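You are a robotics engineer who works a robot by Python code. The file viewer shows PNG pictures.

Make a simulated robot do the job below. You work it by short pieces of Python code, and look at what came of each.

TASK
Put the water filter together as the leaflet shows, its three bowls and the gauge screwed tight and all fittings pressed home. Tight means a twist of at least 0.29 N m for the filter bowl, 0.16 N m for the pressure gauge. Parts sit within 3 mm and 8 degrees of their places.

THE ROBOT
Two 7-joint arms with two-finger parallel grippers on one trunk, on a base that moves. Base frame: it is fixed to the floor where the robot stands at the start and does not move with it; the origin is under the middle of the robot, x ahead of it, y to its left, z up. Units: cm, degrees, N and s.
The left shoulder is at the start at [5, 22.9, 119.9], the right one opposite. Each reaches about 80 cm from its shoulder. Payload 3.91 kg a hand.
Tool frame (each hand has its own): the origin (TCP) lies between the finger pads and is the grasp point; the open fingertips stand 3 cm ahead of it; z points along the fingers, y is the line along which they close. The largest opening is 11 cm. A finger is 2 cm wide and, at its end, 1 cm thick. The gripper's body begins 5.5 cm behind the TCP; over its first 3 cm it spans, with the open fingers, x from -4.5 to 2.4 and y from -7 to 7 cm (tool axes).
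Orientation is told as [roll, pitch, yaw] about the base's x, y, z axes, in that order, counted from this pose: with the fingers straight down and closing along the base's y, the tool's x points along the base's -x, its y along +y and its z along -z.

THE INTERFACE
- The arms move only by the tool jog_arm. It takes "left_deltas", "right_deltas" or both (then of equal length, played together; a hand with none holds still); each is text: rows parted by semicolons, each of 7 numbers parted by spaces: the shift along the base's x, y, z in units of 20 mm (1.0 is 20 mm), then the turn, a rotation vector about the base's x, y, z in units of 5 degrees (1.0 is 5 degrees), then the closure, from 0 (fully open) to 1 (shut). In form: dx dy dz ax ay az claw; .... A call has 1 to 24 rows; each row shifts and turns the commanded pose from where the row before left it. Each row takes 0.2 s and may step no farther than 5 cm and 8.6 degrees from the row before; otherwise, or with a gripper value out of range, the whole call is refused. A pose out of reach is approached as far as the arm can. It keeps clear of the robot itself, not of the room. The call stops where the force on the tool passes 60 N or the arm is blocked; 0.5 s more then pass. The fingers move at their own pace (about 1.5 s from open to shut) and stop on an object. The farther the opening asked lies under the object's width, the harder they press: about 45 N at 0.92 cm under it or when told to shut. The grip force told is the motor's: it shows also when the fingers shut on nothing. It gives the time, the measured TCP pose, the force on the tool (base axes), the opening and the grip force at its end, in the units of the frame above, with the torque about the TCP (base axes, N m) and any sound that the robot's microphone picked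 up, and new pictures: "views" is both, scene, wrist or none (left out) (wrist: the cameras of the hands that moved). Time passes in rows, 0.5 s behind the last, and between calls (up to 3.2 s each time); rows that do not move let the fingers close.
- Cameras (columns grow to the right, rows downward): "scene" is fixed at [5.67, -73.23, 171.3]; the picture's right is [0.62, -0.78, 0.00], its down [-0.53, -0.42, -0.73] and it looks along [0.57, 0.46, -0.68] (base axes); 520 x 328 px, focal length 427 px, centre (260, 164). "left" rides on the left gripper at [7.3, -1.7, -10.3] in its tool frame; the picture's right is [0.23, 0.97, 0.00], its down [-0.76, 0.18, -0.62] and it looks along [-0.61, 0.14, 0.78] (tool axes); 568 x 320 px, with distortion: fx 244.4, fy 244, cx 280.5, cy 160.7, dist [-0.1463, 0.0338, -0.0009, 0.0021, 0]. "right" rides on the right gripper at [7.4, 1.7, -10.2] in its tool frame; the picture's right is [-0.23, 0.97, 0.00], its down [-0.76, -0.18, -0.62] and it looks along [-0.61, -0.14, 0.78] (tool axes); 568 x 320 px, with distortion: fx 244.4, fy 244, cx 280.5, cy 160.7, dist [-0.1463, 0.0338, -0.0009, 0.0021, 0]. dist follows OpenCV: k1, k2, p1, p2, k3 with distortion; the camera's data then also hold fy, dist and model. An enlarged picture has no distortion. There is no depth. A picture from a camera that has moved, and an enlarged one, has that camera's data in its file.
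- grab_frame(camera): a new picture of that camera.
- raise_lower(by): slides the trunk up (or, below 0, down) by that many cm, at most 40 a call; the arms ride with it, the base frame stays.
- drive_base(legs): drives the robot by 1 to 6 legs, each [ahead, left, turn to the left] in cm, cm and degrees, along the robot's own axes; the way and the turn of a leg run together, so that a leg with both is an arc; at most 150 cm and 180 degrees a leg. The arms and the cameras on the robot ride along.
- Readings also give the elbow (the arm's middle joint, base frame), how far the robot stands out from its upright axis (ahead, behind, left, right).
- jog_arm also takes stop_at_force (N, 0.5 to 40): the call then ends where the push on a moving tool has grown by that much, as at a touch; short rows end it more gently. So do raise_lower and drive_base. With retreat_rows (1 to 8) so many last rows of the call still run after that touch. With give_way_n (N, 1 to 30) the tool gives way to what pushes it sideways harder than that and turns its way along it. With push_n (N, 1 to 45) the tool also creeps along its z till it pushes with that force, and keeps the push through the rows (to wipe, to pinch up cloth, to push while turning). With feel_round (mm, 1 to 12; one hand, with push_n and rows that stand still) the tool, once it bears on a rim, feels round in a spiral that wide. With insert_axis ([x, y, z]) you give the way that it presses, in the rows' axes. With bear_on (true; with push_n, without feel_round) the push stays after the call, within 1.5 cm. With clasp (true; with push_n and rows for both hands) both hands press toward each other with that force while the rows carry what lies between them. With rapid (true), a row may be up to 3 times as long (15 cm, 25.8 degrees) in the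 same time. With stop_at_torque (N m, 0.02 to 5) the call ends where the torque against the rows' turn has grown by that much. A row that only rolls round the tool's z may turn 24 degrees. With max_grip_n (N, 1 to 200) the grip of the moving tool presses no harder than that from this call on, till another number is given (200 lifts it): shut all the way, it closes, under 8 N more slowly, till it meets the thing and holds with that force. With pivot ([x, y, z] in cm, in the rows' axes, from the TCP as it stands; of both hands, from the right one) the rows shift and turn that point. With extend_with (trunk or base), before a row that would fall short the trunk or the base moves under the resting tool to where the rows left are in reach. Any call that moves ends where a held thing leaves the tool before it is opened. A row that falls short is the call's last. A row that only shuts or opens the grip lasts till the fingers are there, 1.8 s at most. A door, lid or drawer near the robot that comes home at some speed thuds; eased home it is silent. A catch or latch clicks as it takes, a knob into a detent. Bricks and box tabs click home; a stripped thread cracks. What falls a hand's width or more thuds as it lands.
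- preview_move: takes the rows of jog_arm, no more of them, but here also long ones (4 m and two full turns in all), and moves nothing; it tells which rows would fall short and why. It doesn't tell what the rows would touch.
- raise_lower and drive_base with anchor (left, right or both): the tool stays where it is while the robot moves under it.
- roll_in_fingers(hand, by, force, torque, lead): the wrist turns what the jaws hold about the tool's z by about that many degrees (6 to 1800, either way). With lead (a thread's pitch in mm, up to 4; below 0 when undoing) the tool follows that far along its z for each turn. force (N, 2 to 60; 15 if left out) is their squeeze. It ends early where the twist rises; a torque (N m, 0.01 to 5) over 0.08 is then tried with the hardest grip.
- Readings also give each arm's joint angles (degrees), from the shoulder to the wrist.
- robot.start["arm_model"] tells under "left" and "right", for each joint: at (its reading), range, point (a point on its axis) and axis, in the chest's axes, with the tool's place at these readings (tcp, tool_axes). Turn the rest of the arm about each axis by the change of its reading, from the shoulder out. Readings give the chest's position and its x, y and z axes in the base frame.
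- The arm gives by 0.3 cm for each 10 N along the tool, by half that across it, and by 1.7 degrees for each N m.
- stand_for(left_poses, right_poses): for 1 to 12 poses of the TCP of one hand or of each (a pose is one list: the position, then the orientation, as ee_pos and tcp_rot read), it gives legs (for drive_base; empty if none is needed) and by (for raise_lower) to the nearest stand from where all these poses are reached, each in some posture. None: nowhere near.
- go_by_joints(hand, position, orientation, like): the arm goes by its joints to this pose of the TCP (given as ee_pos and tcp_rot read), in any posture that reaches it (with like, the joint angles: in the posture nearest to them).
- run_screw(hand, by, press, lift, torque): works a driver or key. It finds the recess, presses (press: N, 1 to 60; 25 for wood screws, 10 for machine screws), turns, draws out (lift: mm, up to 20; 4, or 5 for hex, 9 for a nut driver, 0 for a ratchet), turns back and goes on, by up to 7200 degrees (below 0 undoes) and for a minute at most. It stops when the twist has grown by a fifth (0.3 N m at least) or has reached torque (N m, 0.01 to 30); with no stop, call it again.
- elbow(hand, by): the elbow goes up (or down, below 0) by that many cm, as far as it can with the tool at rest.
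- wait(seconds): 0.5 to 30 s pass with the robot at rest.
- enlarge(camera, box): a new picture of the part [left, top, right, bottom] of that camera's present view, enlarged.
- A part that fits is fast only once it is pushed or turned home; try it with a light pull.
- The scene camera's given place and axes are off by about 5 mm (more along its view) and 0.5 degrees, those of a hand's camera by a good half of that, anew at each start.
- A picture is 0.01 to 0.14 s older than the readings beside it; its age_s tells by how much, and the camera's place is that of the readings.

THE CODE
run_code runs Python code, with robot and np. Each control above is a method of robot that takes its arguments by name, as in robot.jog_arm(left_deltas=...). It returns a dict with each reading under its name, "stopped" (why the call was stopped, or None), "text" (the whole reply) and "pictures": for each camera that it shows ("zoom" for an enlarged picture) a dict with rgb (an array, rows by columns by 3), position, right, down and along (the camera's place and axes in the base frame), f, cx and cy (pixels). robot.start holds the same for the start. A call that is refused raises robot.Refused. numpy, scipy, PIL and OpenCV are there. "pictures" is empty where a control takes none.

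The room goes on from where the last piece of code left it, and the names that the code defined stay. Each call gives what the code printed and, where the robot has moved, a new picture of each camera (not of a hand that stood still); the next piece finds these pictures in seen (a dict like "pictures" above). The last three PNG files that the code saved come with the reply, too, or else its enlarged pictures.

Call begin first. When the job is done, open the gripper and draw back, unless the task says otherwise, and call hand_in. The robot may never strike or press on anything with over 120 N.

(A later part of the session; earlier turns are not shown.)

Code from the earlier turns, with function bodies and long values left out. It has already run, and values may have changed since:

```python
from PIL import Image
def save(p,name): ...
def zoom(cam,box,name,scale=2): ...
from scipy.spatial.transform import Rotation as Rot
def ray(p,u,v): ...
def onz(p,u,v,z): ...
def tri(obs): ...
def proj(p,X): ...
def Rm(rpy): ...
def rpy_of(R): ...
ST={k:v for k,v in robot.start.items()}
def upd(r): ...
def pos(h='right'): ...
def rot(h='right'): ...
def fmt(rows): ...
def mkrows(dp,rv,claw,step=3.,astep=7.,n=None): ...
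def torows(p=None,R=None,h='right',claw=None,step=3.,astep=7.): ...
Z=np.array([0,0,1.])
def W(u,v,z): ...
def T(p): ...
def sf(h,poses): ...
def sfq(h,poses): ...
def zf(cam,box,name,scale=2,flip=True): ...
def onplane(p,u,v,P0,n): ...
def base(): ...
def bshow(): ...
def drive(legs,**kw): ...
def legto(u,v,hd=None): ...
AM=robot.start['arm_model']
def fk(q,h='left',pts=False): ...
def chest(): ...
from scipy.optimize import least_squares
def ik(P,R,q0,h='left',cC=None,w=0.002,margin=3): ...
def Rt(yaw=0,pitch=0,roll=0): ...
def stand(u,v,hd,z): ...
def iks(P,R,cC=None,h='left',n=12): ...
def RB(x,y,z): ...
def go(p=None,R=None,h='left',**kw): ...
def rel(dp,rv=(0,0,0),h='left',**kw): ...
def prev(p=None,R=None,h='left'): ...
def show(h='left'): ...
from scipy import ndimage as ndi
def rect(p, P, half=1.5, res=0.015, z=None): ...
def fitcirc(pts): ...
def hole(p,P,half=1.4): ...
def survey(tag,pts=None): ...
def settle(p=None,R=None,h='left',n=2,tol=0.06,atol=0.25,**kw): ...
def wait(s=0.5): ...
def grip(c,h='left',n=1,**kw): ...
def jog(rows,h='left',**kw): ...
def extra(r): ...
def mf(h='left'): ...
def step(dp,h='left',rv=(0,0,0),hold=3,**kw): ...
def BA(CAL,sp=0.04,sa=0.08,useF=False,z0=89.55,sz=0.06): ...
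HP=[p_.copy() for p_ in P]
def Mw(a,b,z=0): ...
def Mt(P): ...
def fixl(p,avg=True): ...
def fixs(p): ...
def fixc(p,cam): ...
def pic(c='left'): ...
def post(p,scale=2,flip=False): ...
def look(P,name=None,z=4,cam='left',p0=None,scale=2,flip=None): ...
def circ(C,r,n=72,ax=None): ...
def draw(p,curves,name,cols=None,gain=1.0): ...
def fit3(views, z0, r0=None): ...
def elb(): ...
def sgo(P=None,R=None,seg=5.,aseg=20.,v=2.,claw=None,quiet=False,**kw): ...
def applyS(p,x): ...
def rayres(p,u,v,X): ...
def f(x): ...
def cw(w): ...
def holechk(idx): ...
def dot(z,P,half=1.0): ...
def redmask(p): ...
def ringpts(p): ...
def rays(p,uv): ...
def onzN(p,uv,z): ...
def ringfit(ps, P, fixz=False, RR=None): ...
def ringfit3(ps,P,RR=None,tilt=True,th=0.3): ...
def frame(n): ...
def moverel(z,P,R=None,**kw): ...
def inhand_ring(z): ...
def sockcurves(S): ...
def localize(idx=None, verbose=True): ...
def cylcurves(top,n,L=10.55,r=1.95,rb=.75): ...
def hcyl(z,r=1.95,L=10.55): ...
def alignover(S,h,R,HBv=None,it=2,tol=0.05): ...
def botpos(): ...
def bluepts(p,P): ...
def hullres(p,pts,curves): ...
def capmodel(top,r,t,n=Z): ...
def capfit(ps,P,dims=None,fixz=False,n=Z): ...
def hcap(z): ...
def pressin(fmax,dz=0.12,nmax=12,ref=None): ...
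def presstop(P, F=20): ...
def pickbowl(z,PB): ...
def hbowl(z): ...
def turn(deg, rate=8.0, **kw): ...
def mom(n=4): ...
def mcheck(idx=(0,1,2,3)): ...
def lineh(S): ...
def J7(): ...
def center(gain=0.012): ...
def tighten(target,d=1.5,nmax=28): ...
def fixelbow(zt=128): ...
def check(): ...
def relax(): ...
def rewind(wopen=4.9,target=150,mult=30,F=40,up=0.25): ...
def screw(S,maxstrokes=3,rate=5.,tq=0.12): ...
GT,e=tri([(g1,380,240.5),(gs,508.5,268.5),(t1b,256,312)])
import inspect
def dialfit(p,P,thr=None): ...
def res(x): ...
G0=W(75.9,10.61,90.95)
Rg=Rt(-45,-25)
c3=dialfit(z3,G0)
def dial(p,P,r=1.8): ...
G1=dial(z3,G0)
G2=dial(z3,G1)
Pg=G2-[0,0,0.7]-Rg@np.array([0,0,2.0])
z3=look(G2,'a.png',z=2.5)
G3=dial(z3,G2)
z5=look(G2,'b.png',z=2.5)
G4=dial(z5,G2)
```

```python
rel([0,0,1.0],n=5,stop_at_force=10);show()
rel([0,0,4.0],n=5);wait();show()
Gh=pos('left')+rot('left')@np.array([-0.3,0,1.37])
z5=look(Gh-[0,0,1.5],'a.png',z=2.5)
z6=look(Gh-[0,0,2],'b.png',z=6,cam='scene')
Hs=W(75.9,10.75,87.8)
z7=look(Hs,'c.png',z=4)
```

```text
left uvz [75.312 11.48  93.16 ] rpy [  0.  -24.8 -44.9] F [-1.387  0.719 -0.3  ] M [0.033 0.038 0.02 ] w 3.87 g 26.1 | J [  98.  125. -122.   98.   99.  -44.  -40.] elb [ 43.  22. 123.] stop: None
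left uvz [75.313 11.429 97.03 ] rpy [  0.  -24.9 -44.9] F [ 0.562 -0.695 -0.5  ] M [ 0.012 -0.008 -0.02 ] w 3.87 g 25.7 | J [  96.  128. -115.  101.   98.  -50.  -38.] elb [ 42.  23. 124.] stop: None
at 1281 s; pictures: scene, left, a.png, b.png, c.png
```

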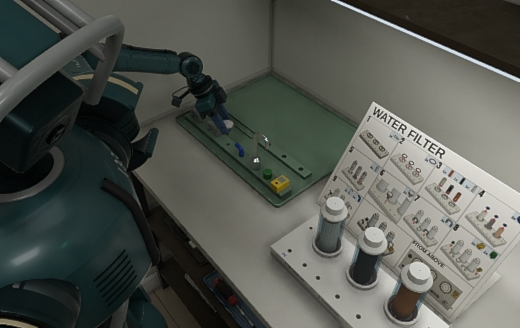

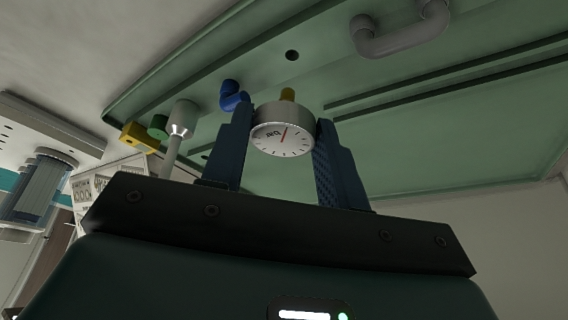

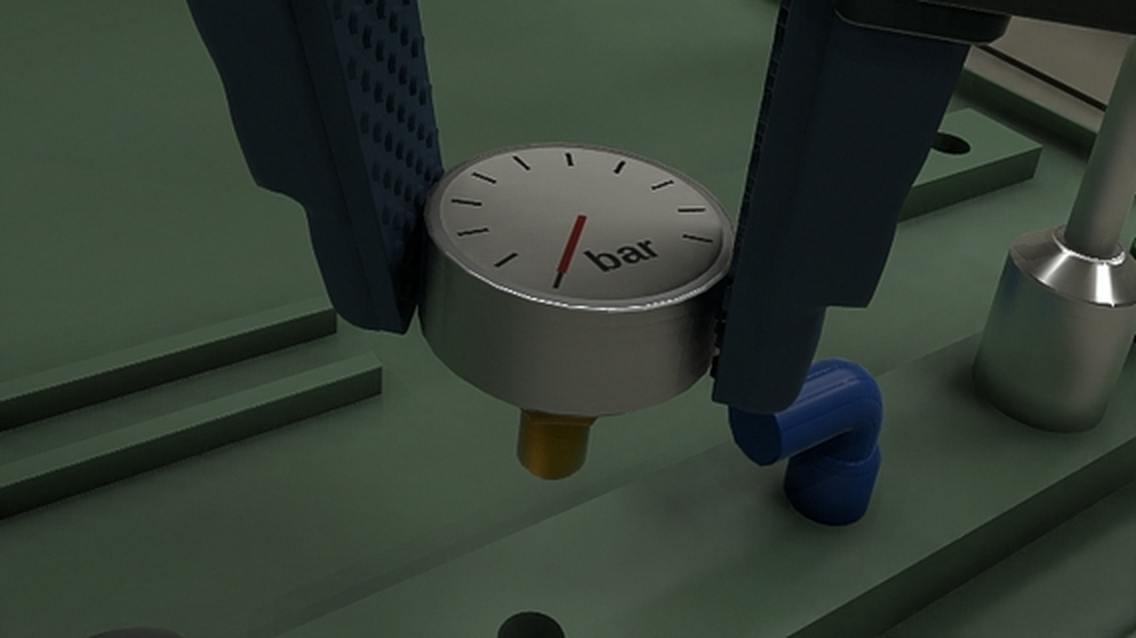

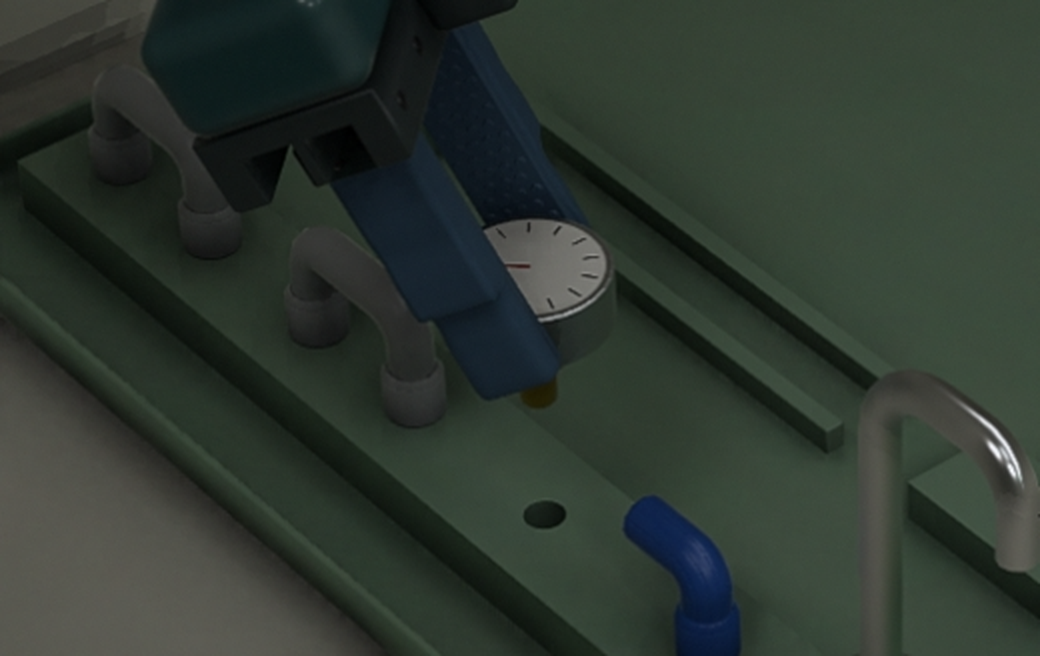

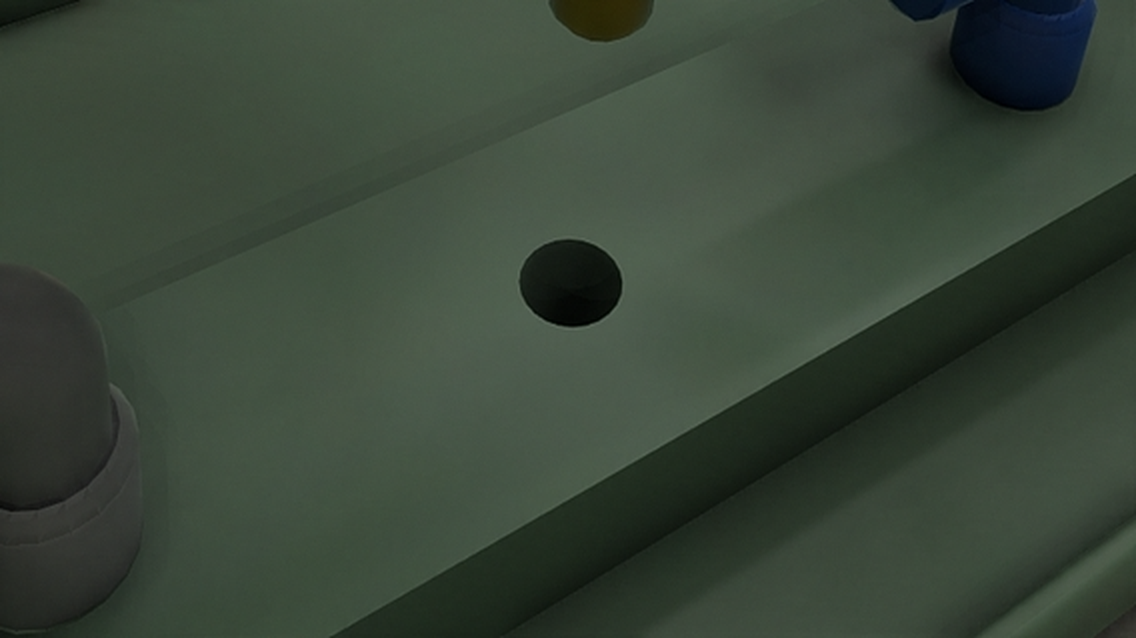

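```python
print(hole(z7,Hs), T(hole(z7,Hs)[0]))
hs7=hole(z7,Hs)
R0=Rt(0,-25)
sgo(W(63,8,100.5),R0)
sgo(W(61,-20,100.5),R0)
sgo(Mw(-1.8,0,97.5),R0);wait()
z5=look(pos('left')+rot('left')@np.array([0.2,0,2.6]),'a.png',z=3.2)
z6=look(pos('left')+rot('left')@np.array([0.2,0,2.6]),'b.png',z=6,cam='scene')
```

```text
(array([76.627, -5.954, 87.8  ]), np.float64(0.5360613767415833), np.float64(0.0004125535939019098)) [76.118 10.639 87.8  ]
left uvz [ 62.78    7.936 100.35 ] rpy [ -8.138 -49.201  17.547] F [ 0.867 -0.219  0.5  ] M [-0.022  0.005 -0.02 ] w 3.87 g 26.6 | J [  80.  134. -102.  129.   83.  -71.   48.] elb [ 39.  22. 129.] stop: None
left uvz [ 61.031 -20.011 100.8  ] rpy [ -7.998 -49.31   17.442] F [ 0.293  0.064 -0.1  ] M [-0.01  -0.002 -0.01 ] w 3.87 g 26.6 | J [  84.   78. -101.  137.   77.  -79.  113.] elb [ 65.  10. 126.] stop: None
PREVIEW: left hand would fall short: row 11, 12, 13, 14, 15, 16, 17, 18 (row 11: joint 3, 5, 6 at its end (1 is at the shoulder); short by 1.8 cm and 0.0 degrees; no clear posture reaches the last pose from here; with extend_with the robot looks for a place from which the rows are in reach)
Traceback (most recent call last):
  File "code121", line 6, in <module>
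    sgo(Mw(-1.8,0,97.5),R0);wait()
    ~~~^^^^^^^^^^^^^^^^^^^^
  File "code36", line 18, in sgo
    if 'every row' not in t: print('PREVIEW:',t); raise RuntimeError('unreachable')
                                                  ^^^^^^^^^^^^^^^^^^^^^^^^^^^^^^^^^
RuntimeError: unreachable
at 1292 s; pictures: scene, left
```

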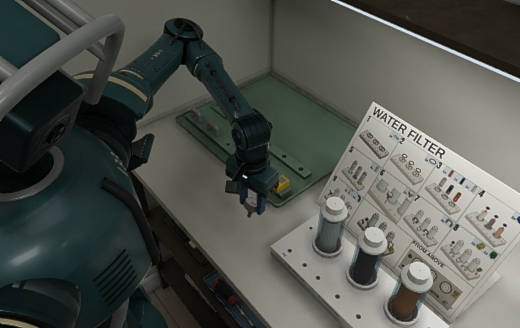

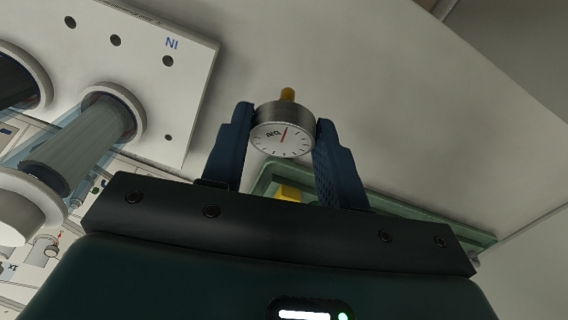

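```python
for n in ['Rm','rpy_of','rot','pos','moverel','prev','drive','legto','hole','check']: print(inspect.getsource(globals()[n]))
R0=np.diag([-1.,1,-1])
print(ST['left_tcp_rot']);show()
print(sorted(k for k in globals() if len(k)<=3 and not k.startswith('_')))
```

```text
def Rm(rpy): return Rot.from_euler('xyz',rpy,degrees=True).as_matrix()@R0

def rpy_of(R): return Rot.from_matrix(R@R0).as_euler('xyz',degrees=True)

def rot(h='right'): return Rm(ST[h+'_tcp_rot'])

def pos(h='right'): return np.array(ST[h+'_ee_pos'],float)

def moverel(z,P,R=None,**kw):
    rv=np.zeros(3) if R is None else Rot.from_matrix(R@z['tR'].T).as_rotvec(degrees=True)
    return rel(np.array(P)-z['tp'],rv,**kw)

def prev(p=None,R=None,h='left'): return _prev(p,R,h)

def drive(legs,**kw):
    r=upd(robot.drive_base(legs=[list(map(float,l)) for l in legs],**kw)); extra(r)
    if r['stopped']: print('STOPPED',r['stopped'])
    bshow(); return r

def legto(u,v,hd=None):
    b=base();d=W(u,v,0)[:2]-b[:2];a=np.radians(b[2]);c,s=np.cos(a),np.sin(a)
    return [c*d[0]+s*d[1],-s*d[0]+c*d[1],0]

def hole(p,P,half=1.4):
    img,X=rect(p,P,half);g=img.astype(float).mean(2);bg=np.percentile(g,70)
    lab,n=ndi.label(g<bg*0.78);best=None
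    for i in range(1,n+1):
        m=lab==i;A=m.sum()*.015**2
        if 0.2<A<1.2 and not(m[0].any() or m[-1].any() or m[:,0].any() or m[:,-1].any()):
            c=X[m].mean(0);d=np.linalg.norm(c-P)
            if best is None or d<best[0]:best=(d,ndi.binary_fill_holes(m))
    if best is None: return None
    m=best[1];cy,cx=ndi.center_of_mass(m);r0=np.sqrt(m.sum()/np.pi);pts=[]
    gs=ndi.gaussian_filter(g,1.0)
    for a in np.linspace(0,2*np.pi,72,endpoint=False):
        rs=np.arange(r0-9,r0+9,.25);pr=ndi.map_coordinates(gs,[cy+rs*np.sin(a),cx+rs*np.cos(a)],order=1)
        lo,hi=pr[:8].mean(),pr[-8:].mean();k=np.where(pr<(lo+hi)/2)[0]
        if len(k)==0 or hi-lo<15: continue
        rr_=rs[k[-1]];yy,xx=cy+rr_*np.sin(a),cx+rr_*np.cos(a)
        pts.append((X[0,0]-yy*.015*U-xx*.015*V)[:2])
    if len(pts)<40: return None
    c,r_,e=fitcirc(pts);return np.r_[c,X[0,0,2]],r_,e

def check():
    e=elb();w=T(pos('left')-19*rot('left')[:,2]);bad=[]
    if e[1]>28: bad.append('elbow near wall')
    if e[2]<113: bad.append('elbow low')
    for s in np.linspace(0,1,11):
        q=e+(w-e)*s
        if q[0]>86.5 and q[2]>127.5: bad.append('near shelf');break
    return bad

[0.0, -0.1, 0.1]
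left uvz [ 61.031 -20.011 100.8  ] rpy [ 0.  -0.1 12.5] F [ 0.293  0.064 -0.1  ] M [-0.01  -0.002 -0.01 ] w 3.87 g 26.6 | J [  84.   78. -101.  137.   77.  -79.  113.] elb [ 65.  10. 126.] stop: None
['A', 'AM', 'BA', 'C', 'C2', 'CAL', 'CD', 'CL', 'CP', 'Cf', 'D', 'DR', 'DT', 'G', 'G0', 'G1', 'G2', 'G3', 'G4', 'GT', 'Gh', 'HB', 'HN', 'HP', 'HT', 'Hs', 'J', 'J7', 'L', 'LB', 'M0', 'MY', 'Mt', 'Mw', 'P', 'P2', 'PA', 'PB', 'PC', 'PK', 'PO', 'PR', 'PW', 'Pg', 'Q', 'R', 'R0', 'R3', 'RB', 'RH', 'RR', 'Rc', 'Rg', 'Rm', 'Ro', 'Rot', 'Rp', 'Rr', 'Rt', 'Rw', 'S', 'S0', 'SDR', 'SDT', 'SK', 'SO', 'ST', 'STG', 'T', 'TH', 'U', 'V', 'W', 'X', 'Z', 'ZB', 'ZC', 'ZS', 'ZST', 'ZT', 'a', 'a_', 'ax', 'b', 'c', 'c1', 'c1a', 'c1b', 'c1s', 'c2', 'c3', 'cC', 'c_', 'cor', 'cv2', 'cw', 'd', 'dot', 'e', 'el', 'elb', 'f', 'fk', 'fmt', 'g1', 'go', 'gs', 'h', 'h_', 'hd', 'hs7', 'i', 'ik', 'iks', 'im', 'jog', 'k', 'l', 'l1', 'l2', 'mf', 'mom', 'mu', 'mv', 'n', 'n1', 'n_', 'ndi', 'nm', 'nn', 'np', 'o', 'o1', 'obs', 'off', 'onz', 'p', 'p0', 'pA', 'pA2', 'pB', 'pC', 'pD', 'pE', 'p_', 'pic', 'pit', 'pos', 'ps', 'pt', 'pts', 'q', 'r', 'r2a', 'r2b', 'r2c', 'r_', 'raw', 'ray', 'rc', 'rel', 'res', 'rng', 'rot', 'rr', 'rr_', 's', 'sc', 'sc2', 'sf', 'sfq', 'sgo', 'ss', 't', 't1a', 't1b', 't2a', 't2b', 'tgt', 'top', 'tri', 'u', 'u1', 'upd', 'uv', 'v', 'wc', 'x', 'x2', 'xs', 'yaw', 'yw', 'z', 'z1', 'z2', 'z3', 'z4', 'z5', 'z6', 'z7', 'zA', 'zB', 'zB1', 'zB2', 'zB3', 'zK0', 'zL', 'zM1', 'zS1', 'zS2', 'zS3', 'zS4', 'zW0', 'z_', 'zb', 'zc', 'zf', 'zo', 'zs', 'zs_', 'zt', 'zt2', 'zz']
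at 1292 s; pictures: none, as the robot has not moved
```

```python
import types
need=set()
def names(co):
    s=set(co.co_names)
    for c_ in co.co_consts:
        if isinstance(c_,types.CodeType): s|=names(c_)
    return s
for k_,f_ in list(globals().items()):
    if isinstance(f_,types.FunctionType) and f_.__globals__ is globals():
        need|={n_ for n_ in names(f_.__code__) if n_ in globals() and not callable(globals()[n_]) and not isinstance(globals()[n_],types.ModuleType)}
print(sorted(need))
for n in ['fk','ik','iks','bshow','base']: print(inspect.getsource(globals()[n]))
bshow()
gc=np.array([0,0,2.0])
def gpose(yaw,zc=91.9,lean=-25):
    Rr_=Rt(yaw,lean);return Mw(0,0,zc)-Rr_@gc,Rr_
poses=[list(gpose(y_)[0])+list(rpy_of(gpose(y_)[1])) for y_ in (-50,-25,0,25,50)]
print(robot.stand_for(left_poses=[[float(x_) for x_ in q_] for q_ in poses])['text'])
```

```text
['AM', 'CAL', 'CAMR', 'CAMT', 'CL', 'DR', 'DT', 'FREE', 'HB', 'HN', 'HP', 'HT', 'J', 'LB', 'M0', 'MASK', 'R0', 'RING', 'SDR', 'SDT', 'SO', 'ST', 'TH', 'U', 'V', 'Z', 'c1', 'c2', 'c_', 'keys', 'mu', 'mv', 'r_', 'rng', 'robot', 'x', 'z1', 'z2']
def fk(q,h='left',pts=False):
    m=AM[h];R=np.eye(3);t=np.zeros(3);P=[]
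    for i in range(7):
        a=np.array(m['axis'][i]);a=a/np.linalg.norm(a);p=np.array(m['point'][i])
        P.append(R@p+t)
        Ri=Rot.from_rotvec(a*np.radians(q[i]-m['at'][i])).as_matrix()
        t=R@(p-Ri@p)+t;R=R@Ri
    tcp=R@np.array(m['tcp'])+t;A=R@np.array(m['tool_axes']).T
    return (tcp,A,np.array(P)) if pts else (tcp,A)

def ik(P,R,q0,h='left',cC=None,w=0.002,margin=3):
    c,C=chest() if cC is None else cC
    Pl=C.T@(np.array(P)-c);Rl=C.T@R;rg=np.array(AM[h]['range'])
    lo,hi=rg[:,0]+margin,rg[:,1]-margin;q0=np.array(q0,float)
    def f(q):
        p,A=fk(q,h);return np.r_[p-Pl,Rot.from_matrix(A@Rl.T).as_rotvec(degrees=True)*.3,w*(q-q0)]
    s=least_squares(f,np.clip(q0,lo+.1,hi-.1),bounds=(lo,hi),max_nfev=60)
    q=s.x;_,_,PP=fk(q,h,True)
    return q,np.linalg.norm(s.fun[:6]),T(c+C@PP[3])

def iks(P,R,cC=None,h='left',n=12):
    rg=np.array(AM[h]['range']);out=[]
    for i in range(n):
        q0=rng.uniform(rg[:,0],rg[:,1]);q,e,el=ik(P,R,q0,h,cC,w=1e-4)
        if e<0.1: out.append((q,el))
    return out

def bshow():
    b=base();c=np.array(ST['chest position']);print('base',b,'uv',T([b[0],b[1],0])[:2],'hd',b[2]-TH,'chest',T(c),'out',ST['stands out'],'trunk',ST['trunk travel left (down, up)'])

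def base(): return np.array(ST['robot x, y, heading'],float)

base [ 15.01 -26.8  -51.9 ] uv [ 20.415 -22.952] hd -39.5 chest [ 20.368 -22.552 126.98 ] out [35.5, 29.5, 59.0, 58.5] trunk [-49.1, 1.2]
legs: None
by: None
at 1292 s; pictures: scene
```

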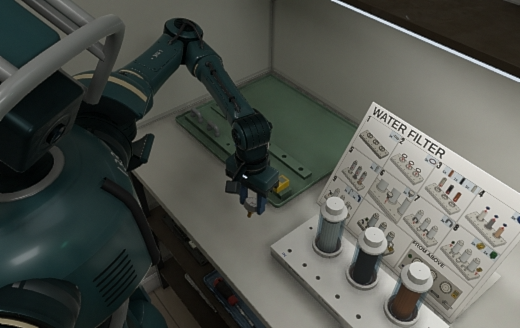

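```python
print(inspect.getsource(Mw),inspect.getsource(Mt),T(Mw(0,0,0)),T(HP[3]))
def gpose(yaw,zc=2.4,lean=-25):
    Rr_=Rt(yaw,lean);return Mw(0,0,zc)-Rr_@gc,Rr_
poses=[list(gpose(y_)[0])+list(rpy_of(gpose(y_)[1])) for y_ in (-50,-25,0,25,50)]
print(robot.stand_for(left_poses=[[float(x_) for x_ in q_] for q_ in poses])['text'])
print(np.array(AM['left']['range']))
q_=np.array(ST['left_joint angles'])
for y_ in (0,25,50,60,25,0,-25,-50,-60):
    q_,e_,el_=ik(*gpose(y_),q_);print(y_,q_.round(),round(e_,2),el_.round())
```

```text
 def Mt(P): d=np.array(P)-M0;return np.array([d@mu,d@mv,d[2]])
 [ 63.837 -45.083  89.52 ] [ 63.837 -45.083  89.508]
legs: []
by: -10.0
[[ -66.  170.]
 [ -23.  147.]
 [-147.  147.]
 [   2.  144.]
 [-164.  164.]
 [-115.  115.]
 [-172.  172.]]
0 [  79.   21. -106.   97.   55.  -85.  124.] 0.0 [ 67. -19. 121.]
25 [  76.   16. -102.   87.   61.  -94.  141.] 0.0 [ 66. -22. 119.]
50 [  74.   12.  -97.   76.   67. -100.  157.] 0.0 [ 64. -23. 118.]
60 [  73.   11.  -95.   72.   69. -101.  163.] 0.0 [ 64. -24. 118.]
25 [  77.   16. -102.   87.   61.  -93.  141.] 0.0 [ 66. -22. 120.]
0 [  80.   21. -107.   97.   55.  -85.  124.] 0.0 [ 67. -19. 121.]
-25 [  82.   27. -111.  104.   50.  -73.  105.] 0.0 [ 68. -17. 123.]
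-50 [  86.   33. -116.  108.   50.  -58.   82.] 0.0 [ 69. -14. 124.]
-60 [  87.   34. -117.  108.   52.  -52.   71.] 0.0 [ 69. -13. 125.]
at 1292 s; pictures: scene
```

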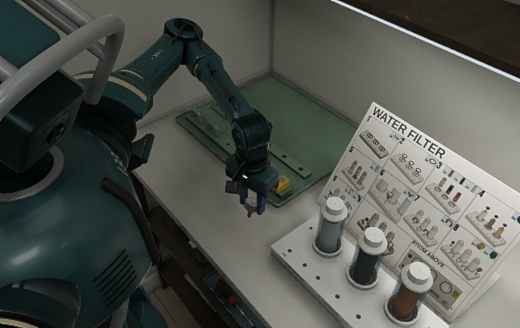

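```python
RG0=Rt(0,-25)
sgo(W(61,-24,100.5),RG0)
sgo(Mw(-2.5,0,9.0),RG0);wait()
za=look(pos('left')+rot('left')@np.array([0.2,0,2.6]),'a.png',z=3.2)
zb=look(pos('left')+rot('left')@np.array([0.2,0,2.6]),'b.png',z=6,cam='scene')
```

```text
left uvz [ 60.991 -24.023 100.39 ] rpy [  0.2 -24.9  -0.5] F [-0.379  0.326 -0.3  ] M [ 0.002 -0.01   0.02 ] w 3.87 g 26.4 | J [  82.   60. -108.  143.   48.  -93.  126.] elb [ 68.   1. 124.] stop: None
left uvz [ 61.388 -44.967  98.53 ] rpy [  0.2 -24.8   0.1] F [-0.238  0.152 -0.2  ] M [ 0.005  0.022 -0.02 ] w 3.87 g 26.5 | J [  82.   22. -101.  103.   59.  -92.  124.] elb [ 68. -19. 122.] stop: None
at 1300 s; pictures: scene, left, a.png, b.png
```

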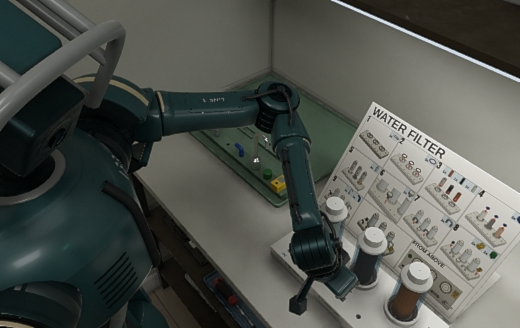

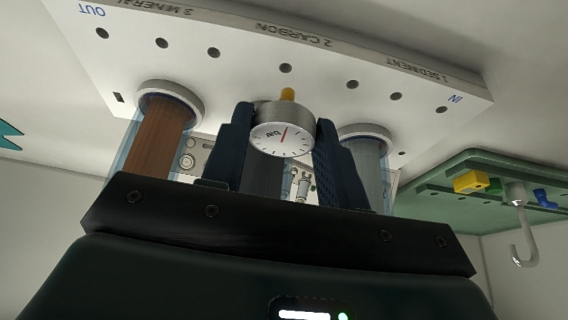

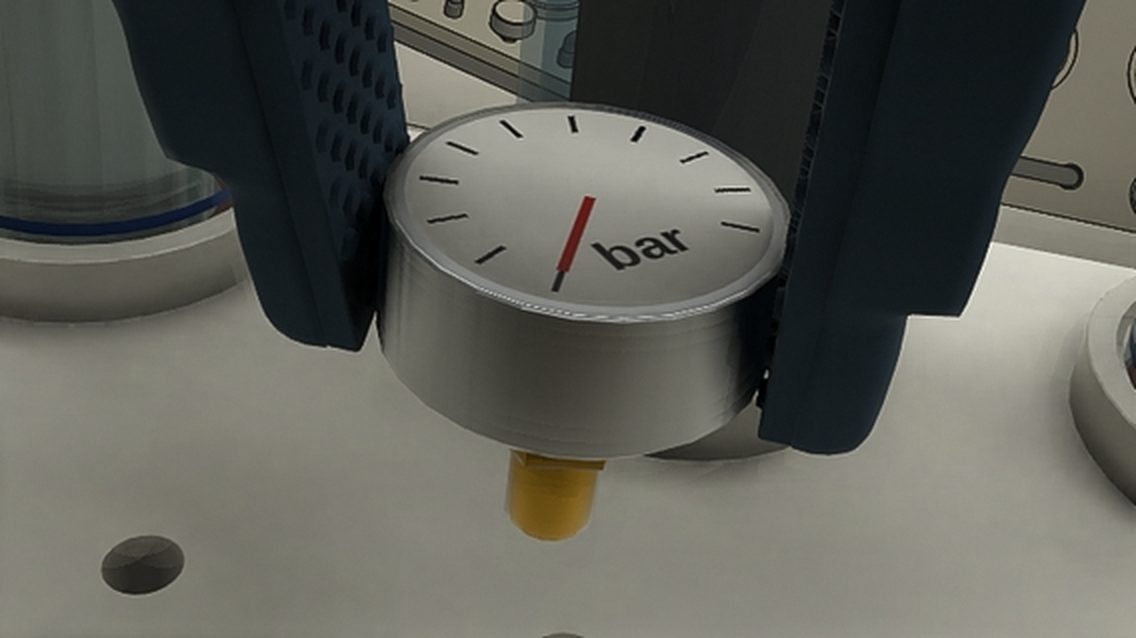

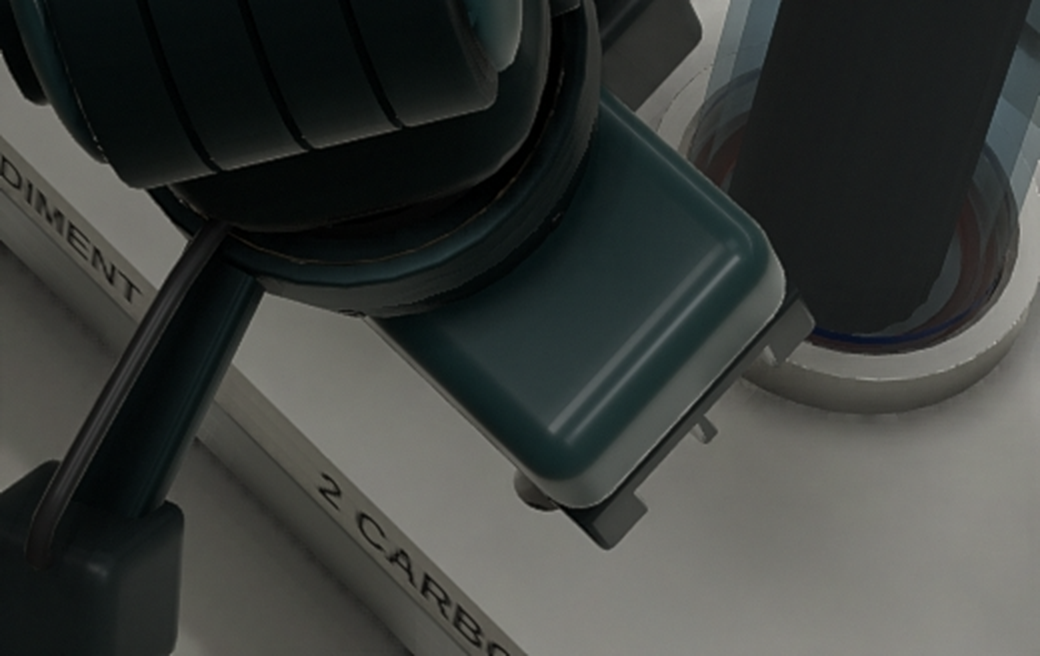

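```python
TK=np.array([(490,255),(447,218),(439,180),(462,147),(511,128),(573,124),(638,134),(694,157),(733,189),(740,227)],float)
def tickc(p,TK):
    gg=p['rgb'].astype(float).mean(2);out=[]
    for a1,b1 in TK:
        x0,y0=int(a1)-26,int(b1)-17;w_=gg[y0:y0+35,x0:x0+53];bg=np.median(w_)
        lab,nn_=ndi.label(w_<bg*0.55)
        cs=ndi.center_of_mass(lab>0,lab,range(1,nn_+1));kk=int(np.argmin([np.hypot(cy-17,cx-26) for cy,cx in cs]))
        m_=ndi.binary_dilation(lab==kk+1,iterations=2);ww=np.clip(bg*.85-w_,0,None)*m_
        cy,cx=ndi.center_of_mass(ww);out.append((x0+cx,y0+cy))
    return np.array(out)
def dialpose(p,tk,rt=1.5,C0=None):
    C0=p['tp']+p['tR']@np.array([-0.3,0,1.37]) if C0 is None else C0
    def pts_(xx):
        Rr_=Rot.from_rotvec([xx[3],xx[4],0],degrees=True).as_matrix()
        an=np.radians(xx[5]-27*np.arange(1,11))
        return xx[:3]+(np.c_[np.cos(an),np.sin(an),0*an]*rt)@Rr_.T,Rr_[:,2]
    best=None
    for ph in (0,90,180,270):
        s_=least_squares(lambda xx:(proj(p,pts_(xx)[0])-tk).ravel(),np.r_[C0,0,0,ph])
        if best is None or s_.cost<best.cost:best=s_
    return best.x[:3],pts_(best.x)[1],best.x[5],np.std(best.fun)
tk=tickc(za,TK);print(tk.round(1))
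for rt_ in (1.45,1.5,1.55):
    Cg,ng,ph,er=dialpose(za,tk,rt_);print(rt_,za['tR'].T@(Cg-za['tp']),'axis uvz',np.degrees(T(ng)[:2]),ph,er)
Cg,ng,ph,er=dialpose(za,tk,1.5)
axg=frame(ng)
draw(za,[circ(Cg,1.95,ax=axg),circ(Cg-1.5*ng,1.95,ax=axg),circ(Cg-3.9*ng,0.48,ax=axg),circ(Cg-3.1*ng,0.48,ax=axg)],'a.png',gain=1.2)
zc_=look(Cg-3.5*ng,'b.png',z=6)
```

```text
[[489.7 254.7]
 [446.1 218.3]
 [438.1 179.7]
 [461.7 147.8]
 [510.5 128.6]
 [572.5 123.7]
 [637.9 133.6]
 [693.7 156.9]
 [732.3 189.6]
 [741.  226.9]]
1.45 [-0.294 -0.069  1.327] axis uvz [ 0.767 -1.097] 168.48027451515253 0.22813243910461223
1.5 [-0.564 -0.009  1.734] axis uvz [ 0.767 -1.097] 168.48027404007462 0.22813243910768882
1.55 [-0.834  0.051  2.141] axis uvz [ 0.767 -1.097] 168.48027395110037 0.22813243910461808
at 1300 s; pictures: a.png, b.png
```

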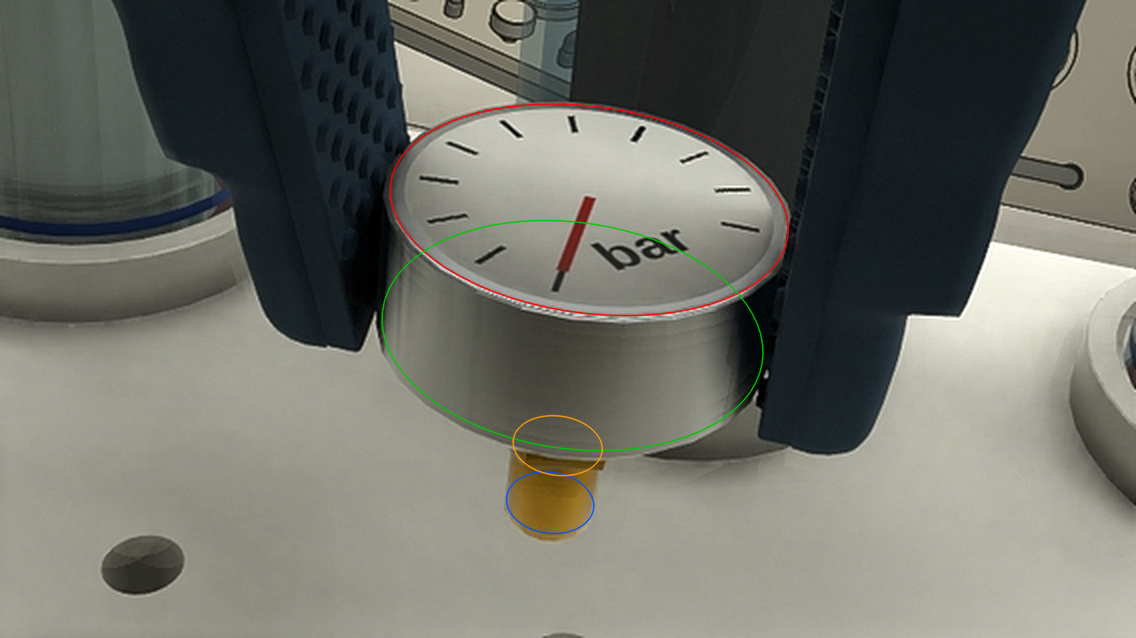

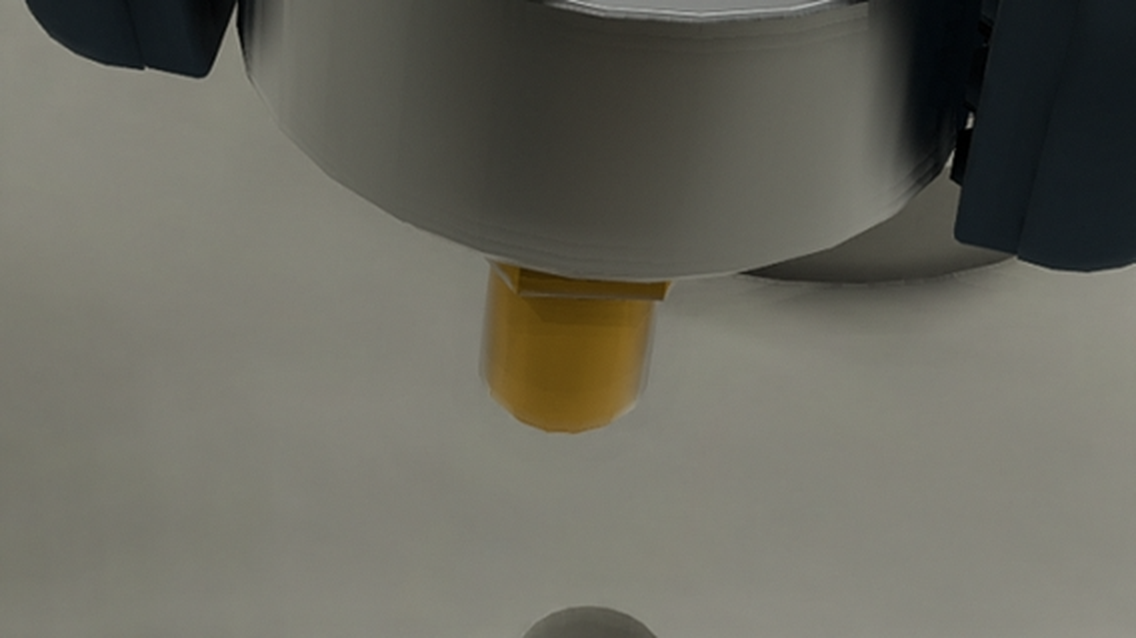

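```python
cor,p0,n_=localize()
zq=cor(za);Cg,ng,ph,er=dialpose(zq,tk,1.5);print('axis',np.degrees(T(ng)[:2]))
GC=zq['tR'].T@(Cg-zq['tp']);GN=zq['tR'].T@ng;HB=GC-4.0*GN;print(GC,GN,HB)
def upright(Rw_,nt):
    n1_=Rw_@nt;rv_=np.cross(n1_,Z);return Rot.from_rotvec(rv_/np.linalg.norm(rv_)*np.arcsin(np.linalg.norm(rv_))).as_matrix()@Rw_
RG1=upright(RG0,GN);print(rpy_of(RG1))
cor,p0=alignover(Mw(0,2.6,0),1.0,RG1,it=1)
rel([0,0,-1.6],n=16,stop_at_force=2);show()
step([0,0,-0.08]);print(mf())
cor,p0,n_=localize()
print('tip by model',Mt(p0['tp']+p0['tR']@HB))
zt_=cor(look(p0['tp']+p0['tR']@HB,'a.png',z=6))
Image.fromarray(np.zeros((2,2,3),np.uint8)).save('b.png')
```

```text
loc [0, 1, 2, 3, 4, 5, 6, 7] [ 0.026  0.129 -0.003] [-0.191  0.05  -0.029] cost 4.4
axis [ 0.775 -0.9  ]
[-0.564 -0.009  1.734] [-0.432 -0.017 -0.902] [1.166 0.058 5.34 ]
[ -1.065 -25.616 -11.945]
loc [0, 1, 2, 3, 4, 5, 6, 7] [ 0.026  0.128 -0.003] [-0.191  0.05  -0.029] cost 4.4
  err [ 1.25   2.366 -2.673] [-1.049 -0.558 -0.145]
loc [0, 1, 2, 3, 4, 5, 7] [ 0.022  0.091 -0.056] [-0.205  0.023  0.03 ] cost 4.8
  err [ 0.027  0.047 -0.158] [-0.135  0.151 -0.193]
  >> stopped in row 13 (left hand): the force on the tool changed by as much as was asked; the commanded pose now lies on the row's line, as far along as the tool got
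STOPPED: stopped in row 13 (left hand): the force on the tool changed by as much as was asked; the commanded pose now lies on the row's line, as far along as the tool got
left uvz [ 62.39  -42.586  94.96 ] rpy [ -0.7 -25.8   0.4] F [ 0.281 -0.348  0.3  ] M [0.02  0.004 0.   ] w 3.87 g 26.5 | J [  79.   26. -105.  105.   53.  -88.  126.] elb [ 68. -17. 121.] stop: stopped in row 13 (left hand): the force on the tool changed by as much as was asked; the commanded pose now lies on the row's line, as far along as the tool got
[ 0.323 -0.4    0.08 ]
loc [0, 1, 2, 3, 4, 5, 7] [-0.028  0.074 -0.09 ] [-0.183  0.032 -0.013] cost 4.3
tip by model [-0.038  2.537  0.059]
at 1305 s; pictures: scene, left, a.png
```

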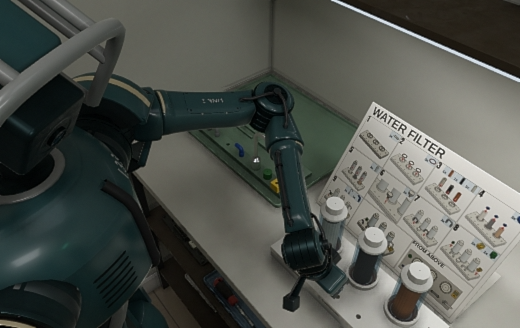

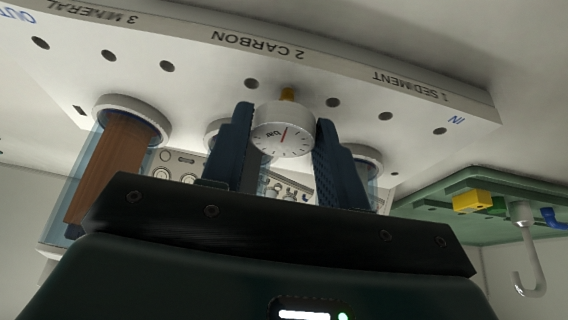

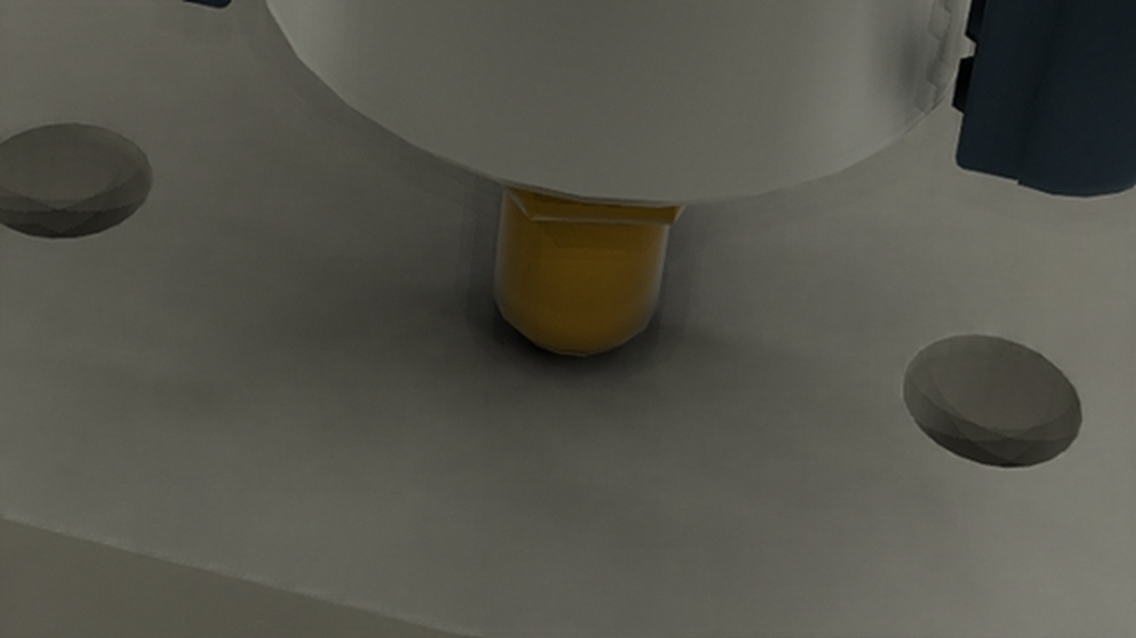

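```python
for i_ in range(5):
    step([0,0,-0.05],hold=4);print(mf())
    if mf()[2]>1.2:break
cor,p0,n_=localize()
tipw=p0['tp']+p0['tR']@HB;print('tip by model',Mt(tipw))
zt_=cor(look(tipw,None,z=6))
draw(zt_,[circ(tipw,0.41),circ(tipw+[0,0,0.1],0.48),circ(tipw+[0,0,1.0],0.48),circ(HP[3],0.52)],'a.png',gain=1.6)
Image.fromarray(np.zeros((2,2,3),np.uint8)).save('b.png')
```

```text
[-0.346  0.129  2.53 ]
loc [0, 1, 2, 3, 4, 5, 7] [-0.024  0.076 -0.087] [-0.172  0.038 -0.039] cost 4.2
tip by model [-0.035  2.538  0.057]
at 1307 s; pictures: scene, a.png
```

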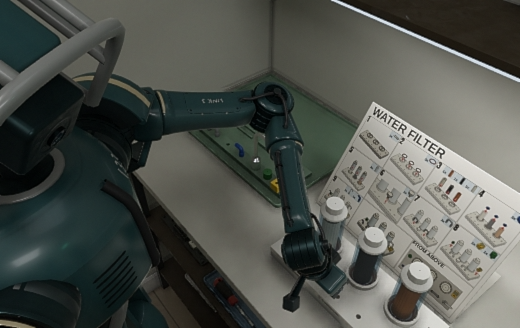

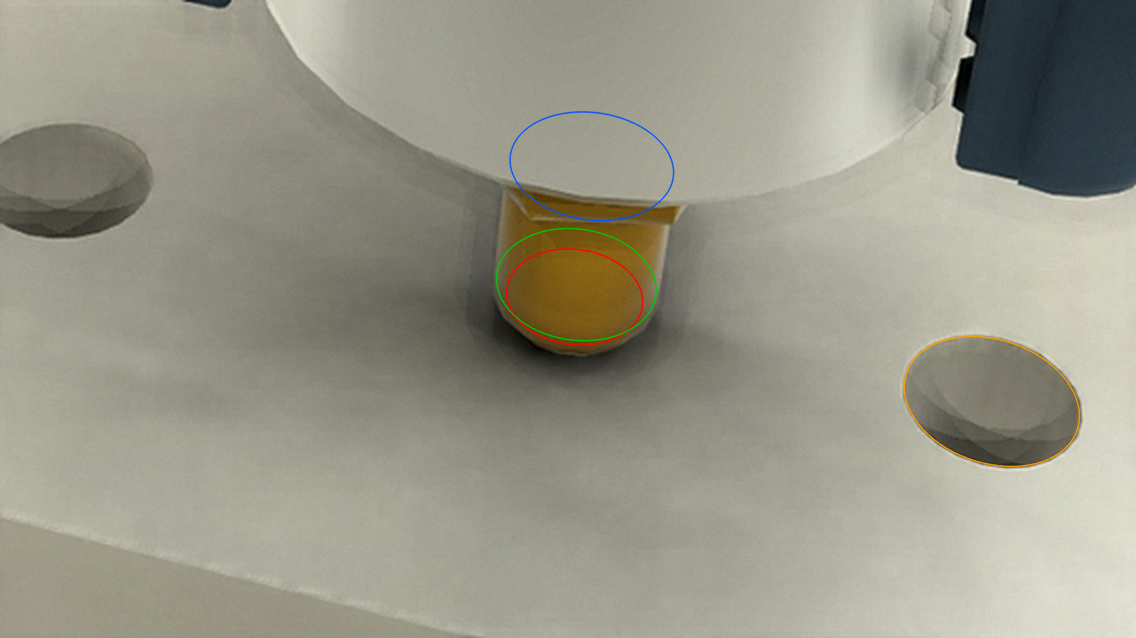

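```python
HB=GC-4.057*GN
rel([0,0,1.0],n=3)
RG2=Rot.from_rotvec([0,0,40],degrees=True).as_matrix()@RG1
sgo(Mw(0,0,1.0)-RG2@HB,RG2,aseg=10);wait()
cor,p0=alignover(HP[3],0.35,RG2,it=3,tol=0.03)
tipw=p0['tp']+p0['tR']@HB;print(Mt(tipw),'axis',np.degrees(T(p0['tR']@GN)[:2]))
zt_=cor(look(tipw,None,z=6))
draw(zt_,[circ(tipw,0.41),circ(tipw+[0,0,0.1],0.5),circ(HP[3],0.52)],'a.png',gain=1.6)
zb=look(pos('left')+[0,0,5],'b.png',z=3,cam='scene');show()
```

```text
left uvz [ 62.902 -45.985  95.79 ] rpy [ -0.9 -25.9  40.2] F [-0.66   0.674 -0.9  ] M [ 0.002 -0.01   0.01 ] w 3.87 g 26.8 | J [  75.   14.  -95.   83.   63. -102.  150.] elb [ 65. -23. 119.] stop: None
loc [0, 4] [ 0.014 -0.    -0.036] [-0.016  0.005  0.003] cost 0.1
  err [-0.063  0.075 -0.525] [-0.253  0.211  0.245]
loc [0, 4] [-0.074 -0.012 -0.03 ] [-0.005  0.014  0.018] cost 0.3
  err [-0.028 -0.135 -0.004] [ 0.049 -0.228 -0.278]
loc [0, 4] [ 0.014  0.092 -0.117] [-0.03   0.016  0.006] cost 1.1
  err [ 0.072 -0.02  -0.014] [ 0.038 -0.25  -0.275]
loc [0, 4] [ 0.02   0.112 -0.025] [-0.02   0.004  0.03 ] cost 0.7
  err [-0.077  0.111 -0.105] [ 0.076 -0.234 -0.262]
[ 0.077 -0.11   0.443] axis [0.213 0.12 ]
left uvz [ 62.918 -46.105  95.41 ] rpy [ -0.9 -25.4  40.7] F [ 0.357 -0.229 -0.5  ] M [ 0.011 -0.049  0.02 ] w 3.87 g 26.4 | J [  74.   14.  -95.   82.   63. -101.  150.] elb [ 65. -23. 119.] stop: None
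at 1315 s; pictures: scene, left, a.png, b.png
```

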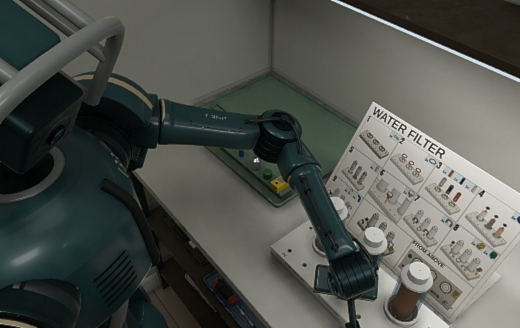

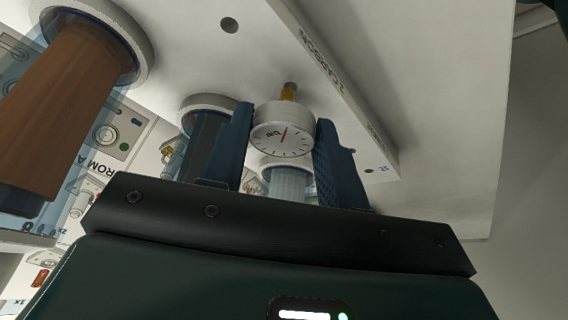

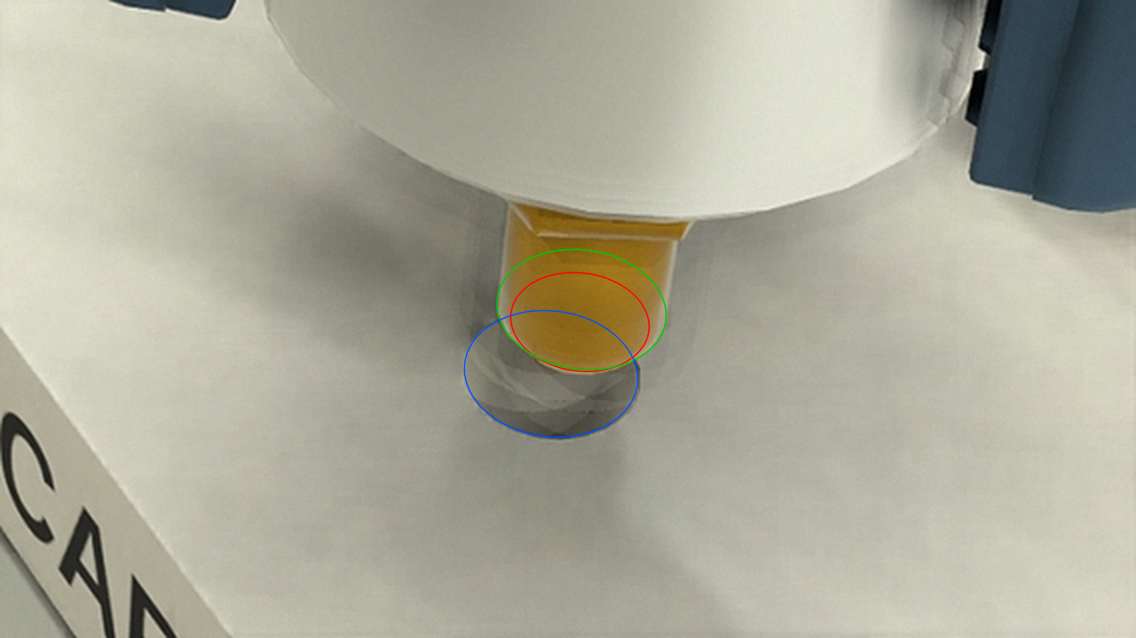

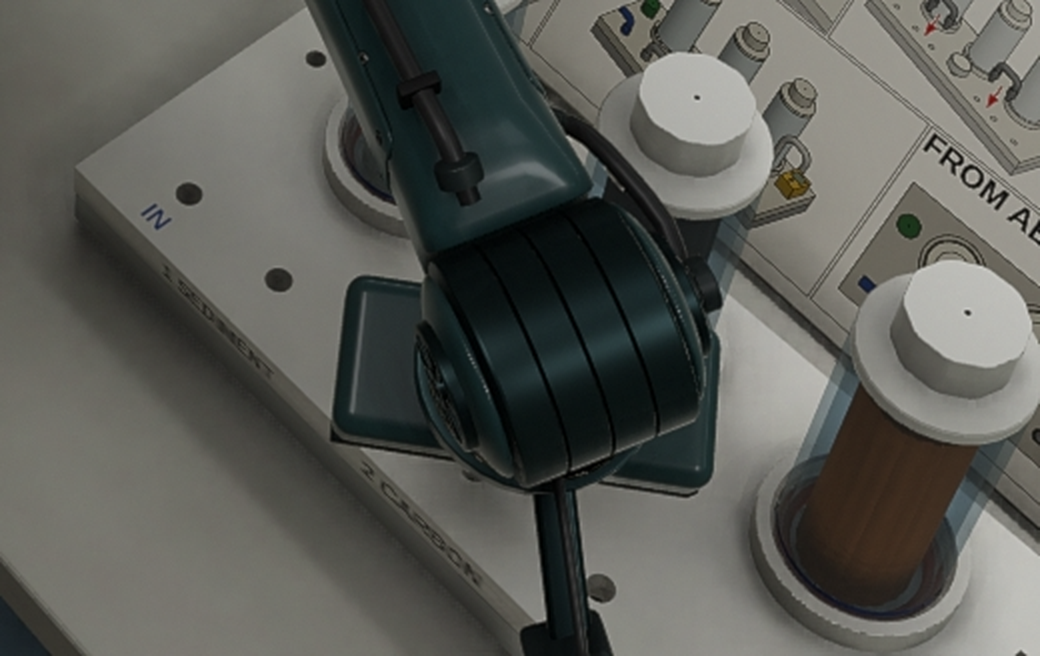

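```python
rel(HP[3]+[0,0,0.18]-tipw,n=2);wait()
def gview(name='a.png'):
    cor,p0,n_=localize()
    tipw=p0['tp']+p0['tR']@HB;print('tip',Mt(tipw),'axis',np.degrees(T(p0['tR']@GN)[:2]))
    zt_=cor(look(tipw+[0,0,0.5],None,z=6))
    draw(zt_,[circ(tipw,0.41),circ(tipw+[0,0,0.1],0.5),circ(HP[3],0.52)],name,gain=1.6)
    Image.fromarray(np.zeros((2,2,3),np.uint8)).save('b.png')
    return tipw
tipw=gview()
```

```text
loc [0, 4] [-0.021 -0.003 -0.065] [ 0.012  0.006 -0.036] cost 0.3
tip [-0.029  0.098  0.055] axis [0.244 0.146]
at 1316 s; pictures: scene, left, a.png
```

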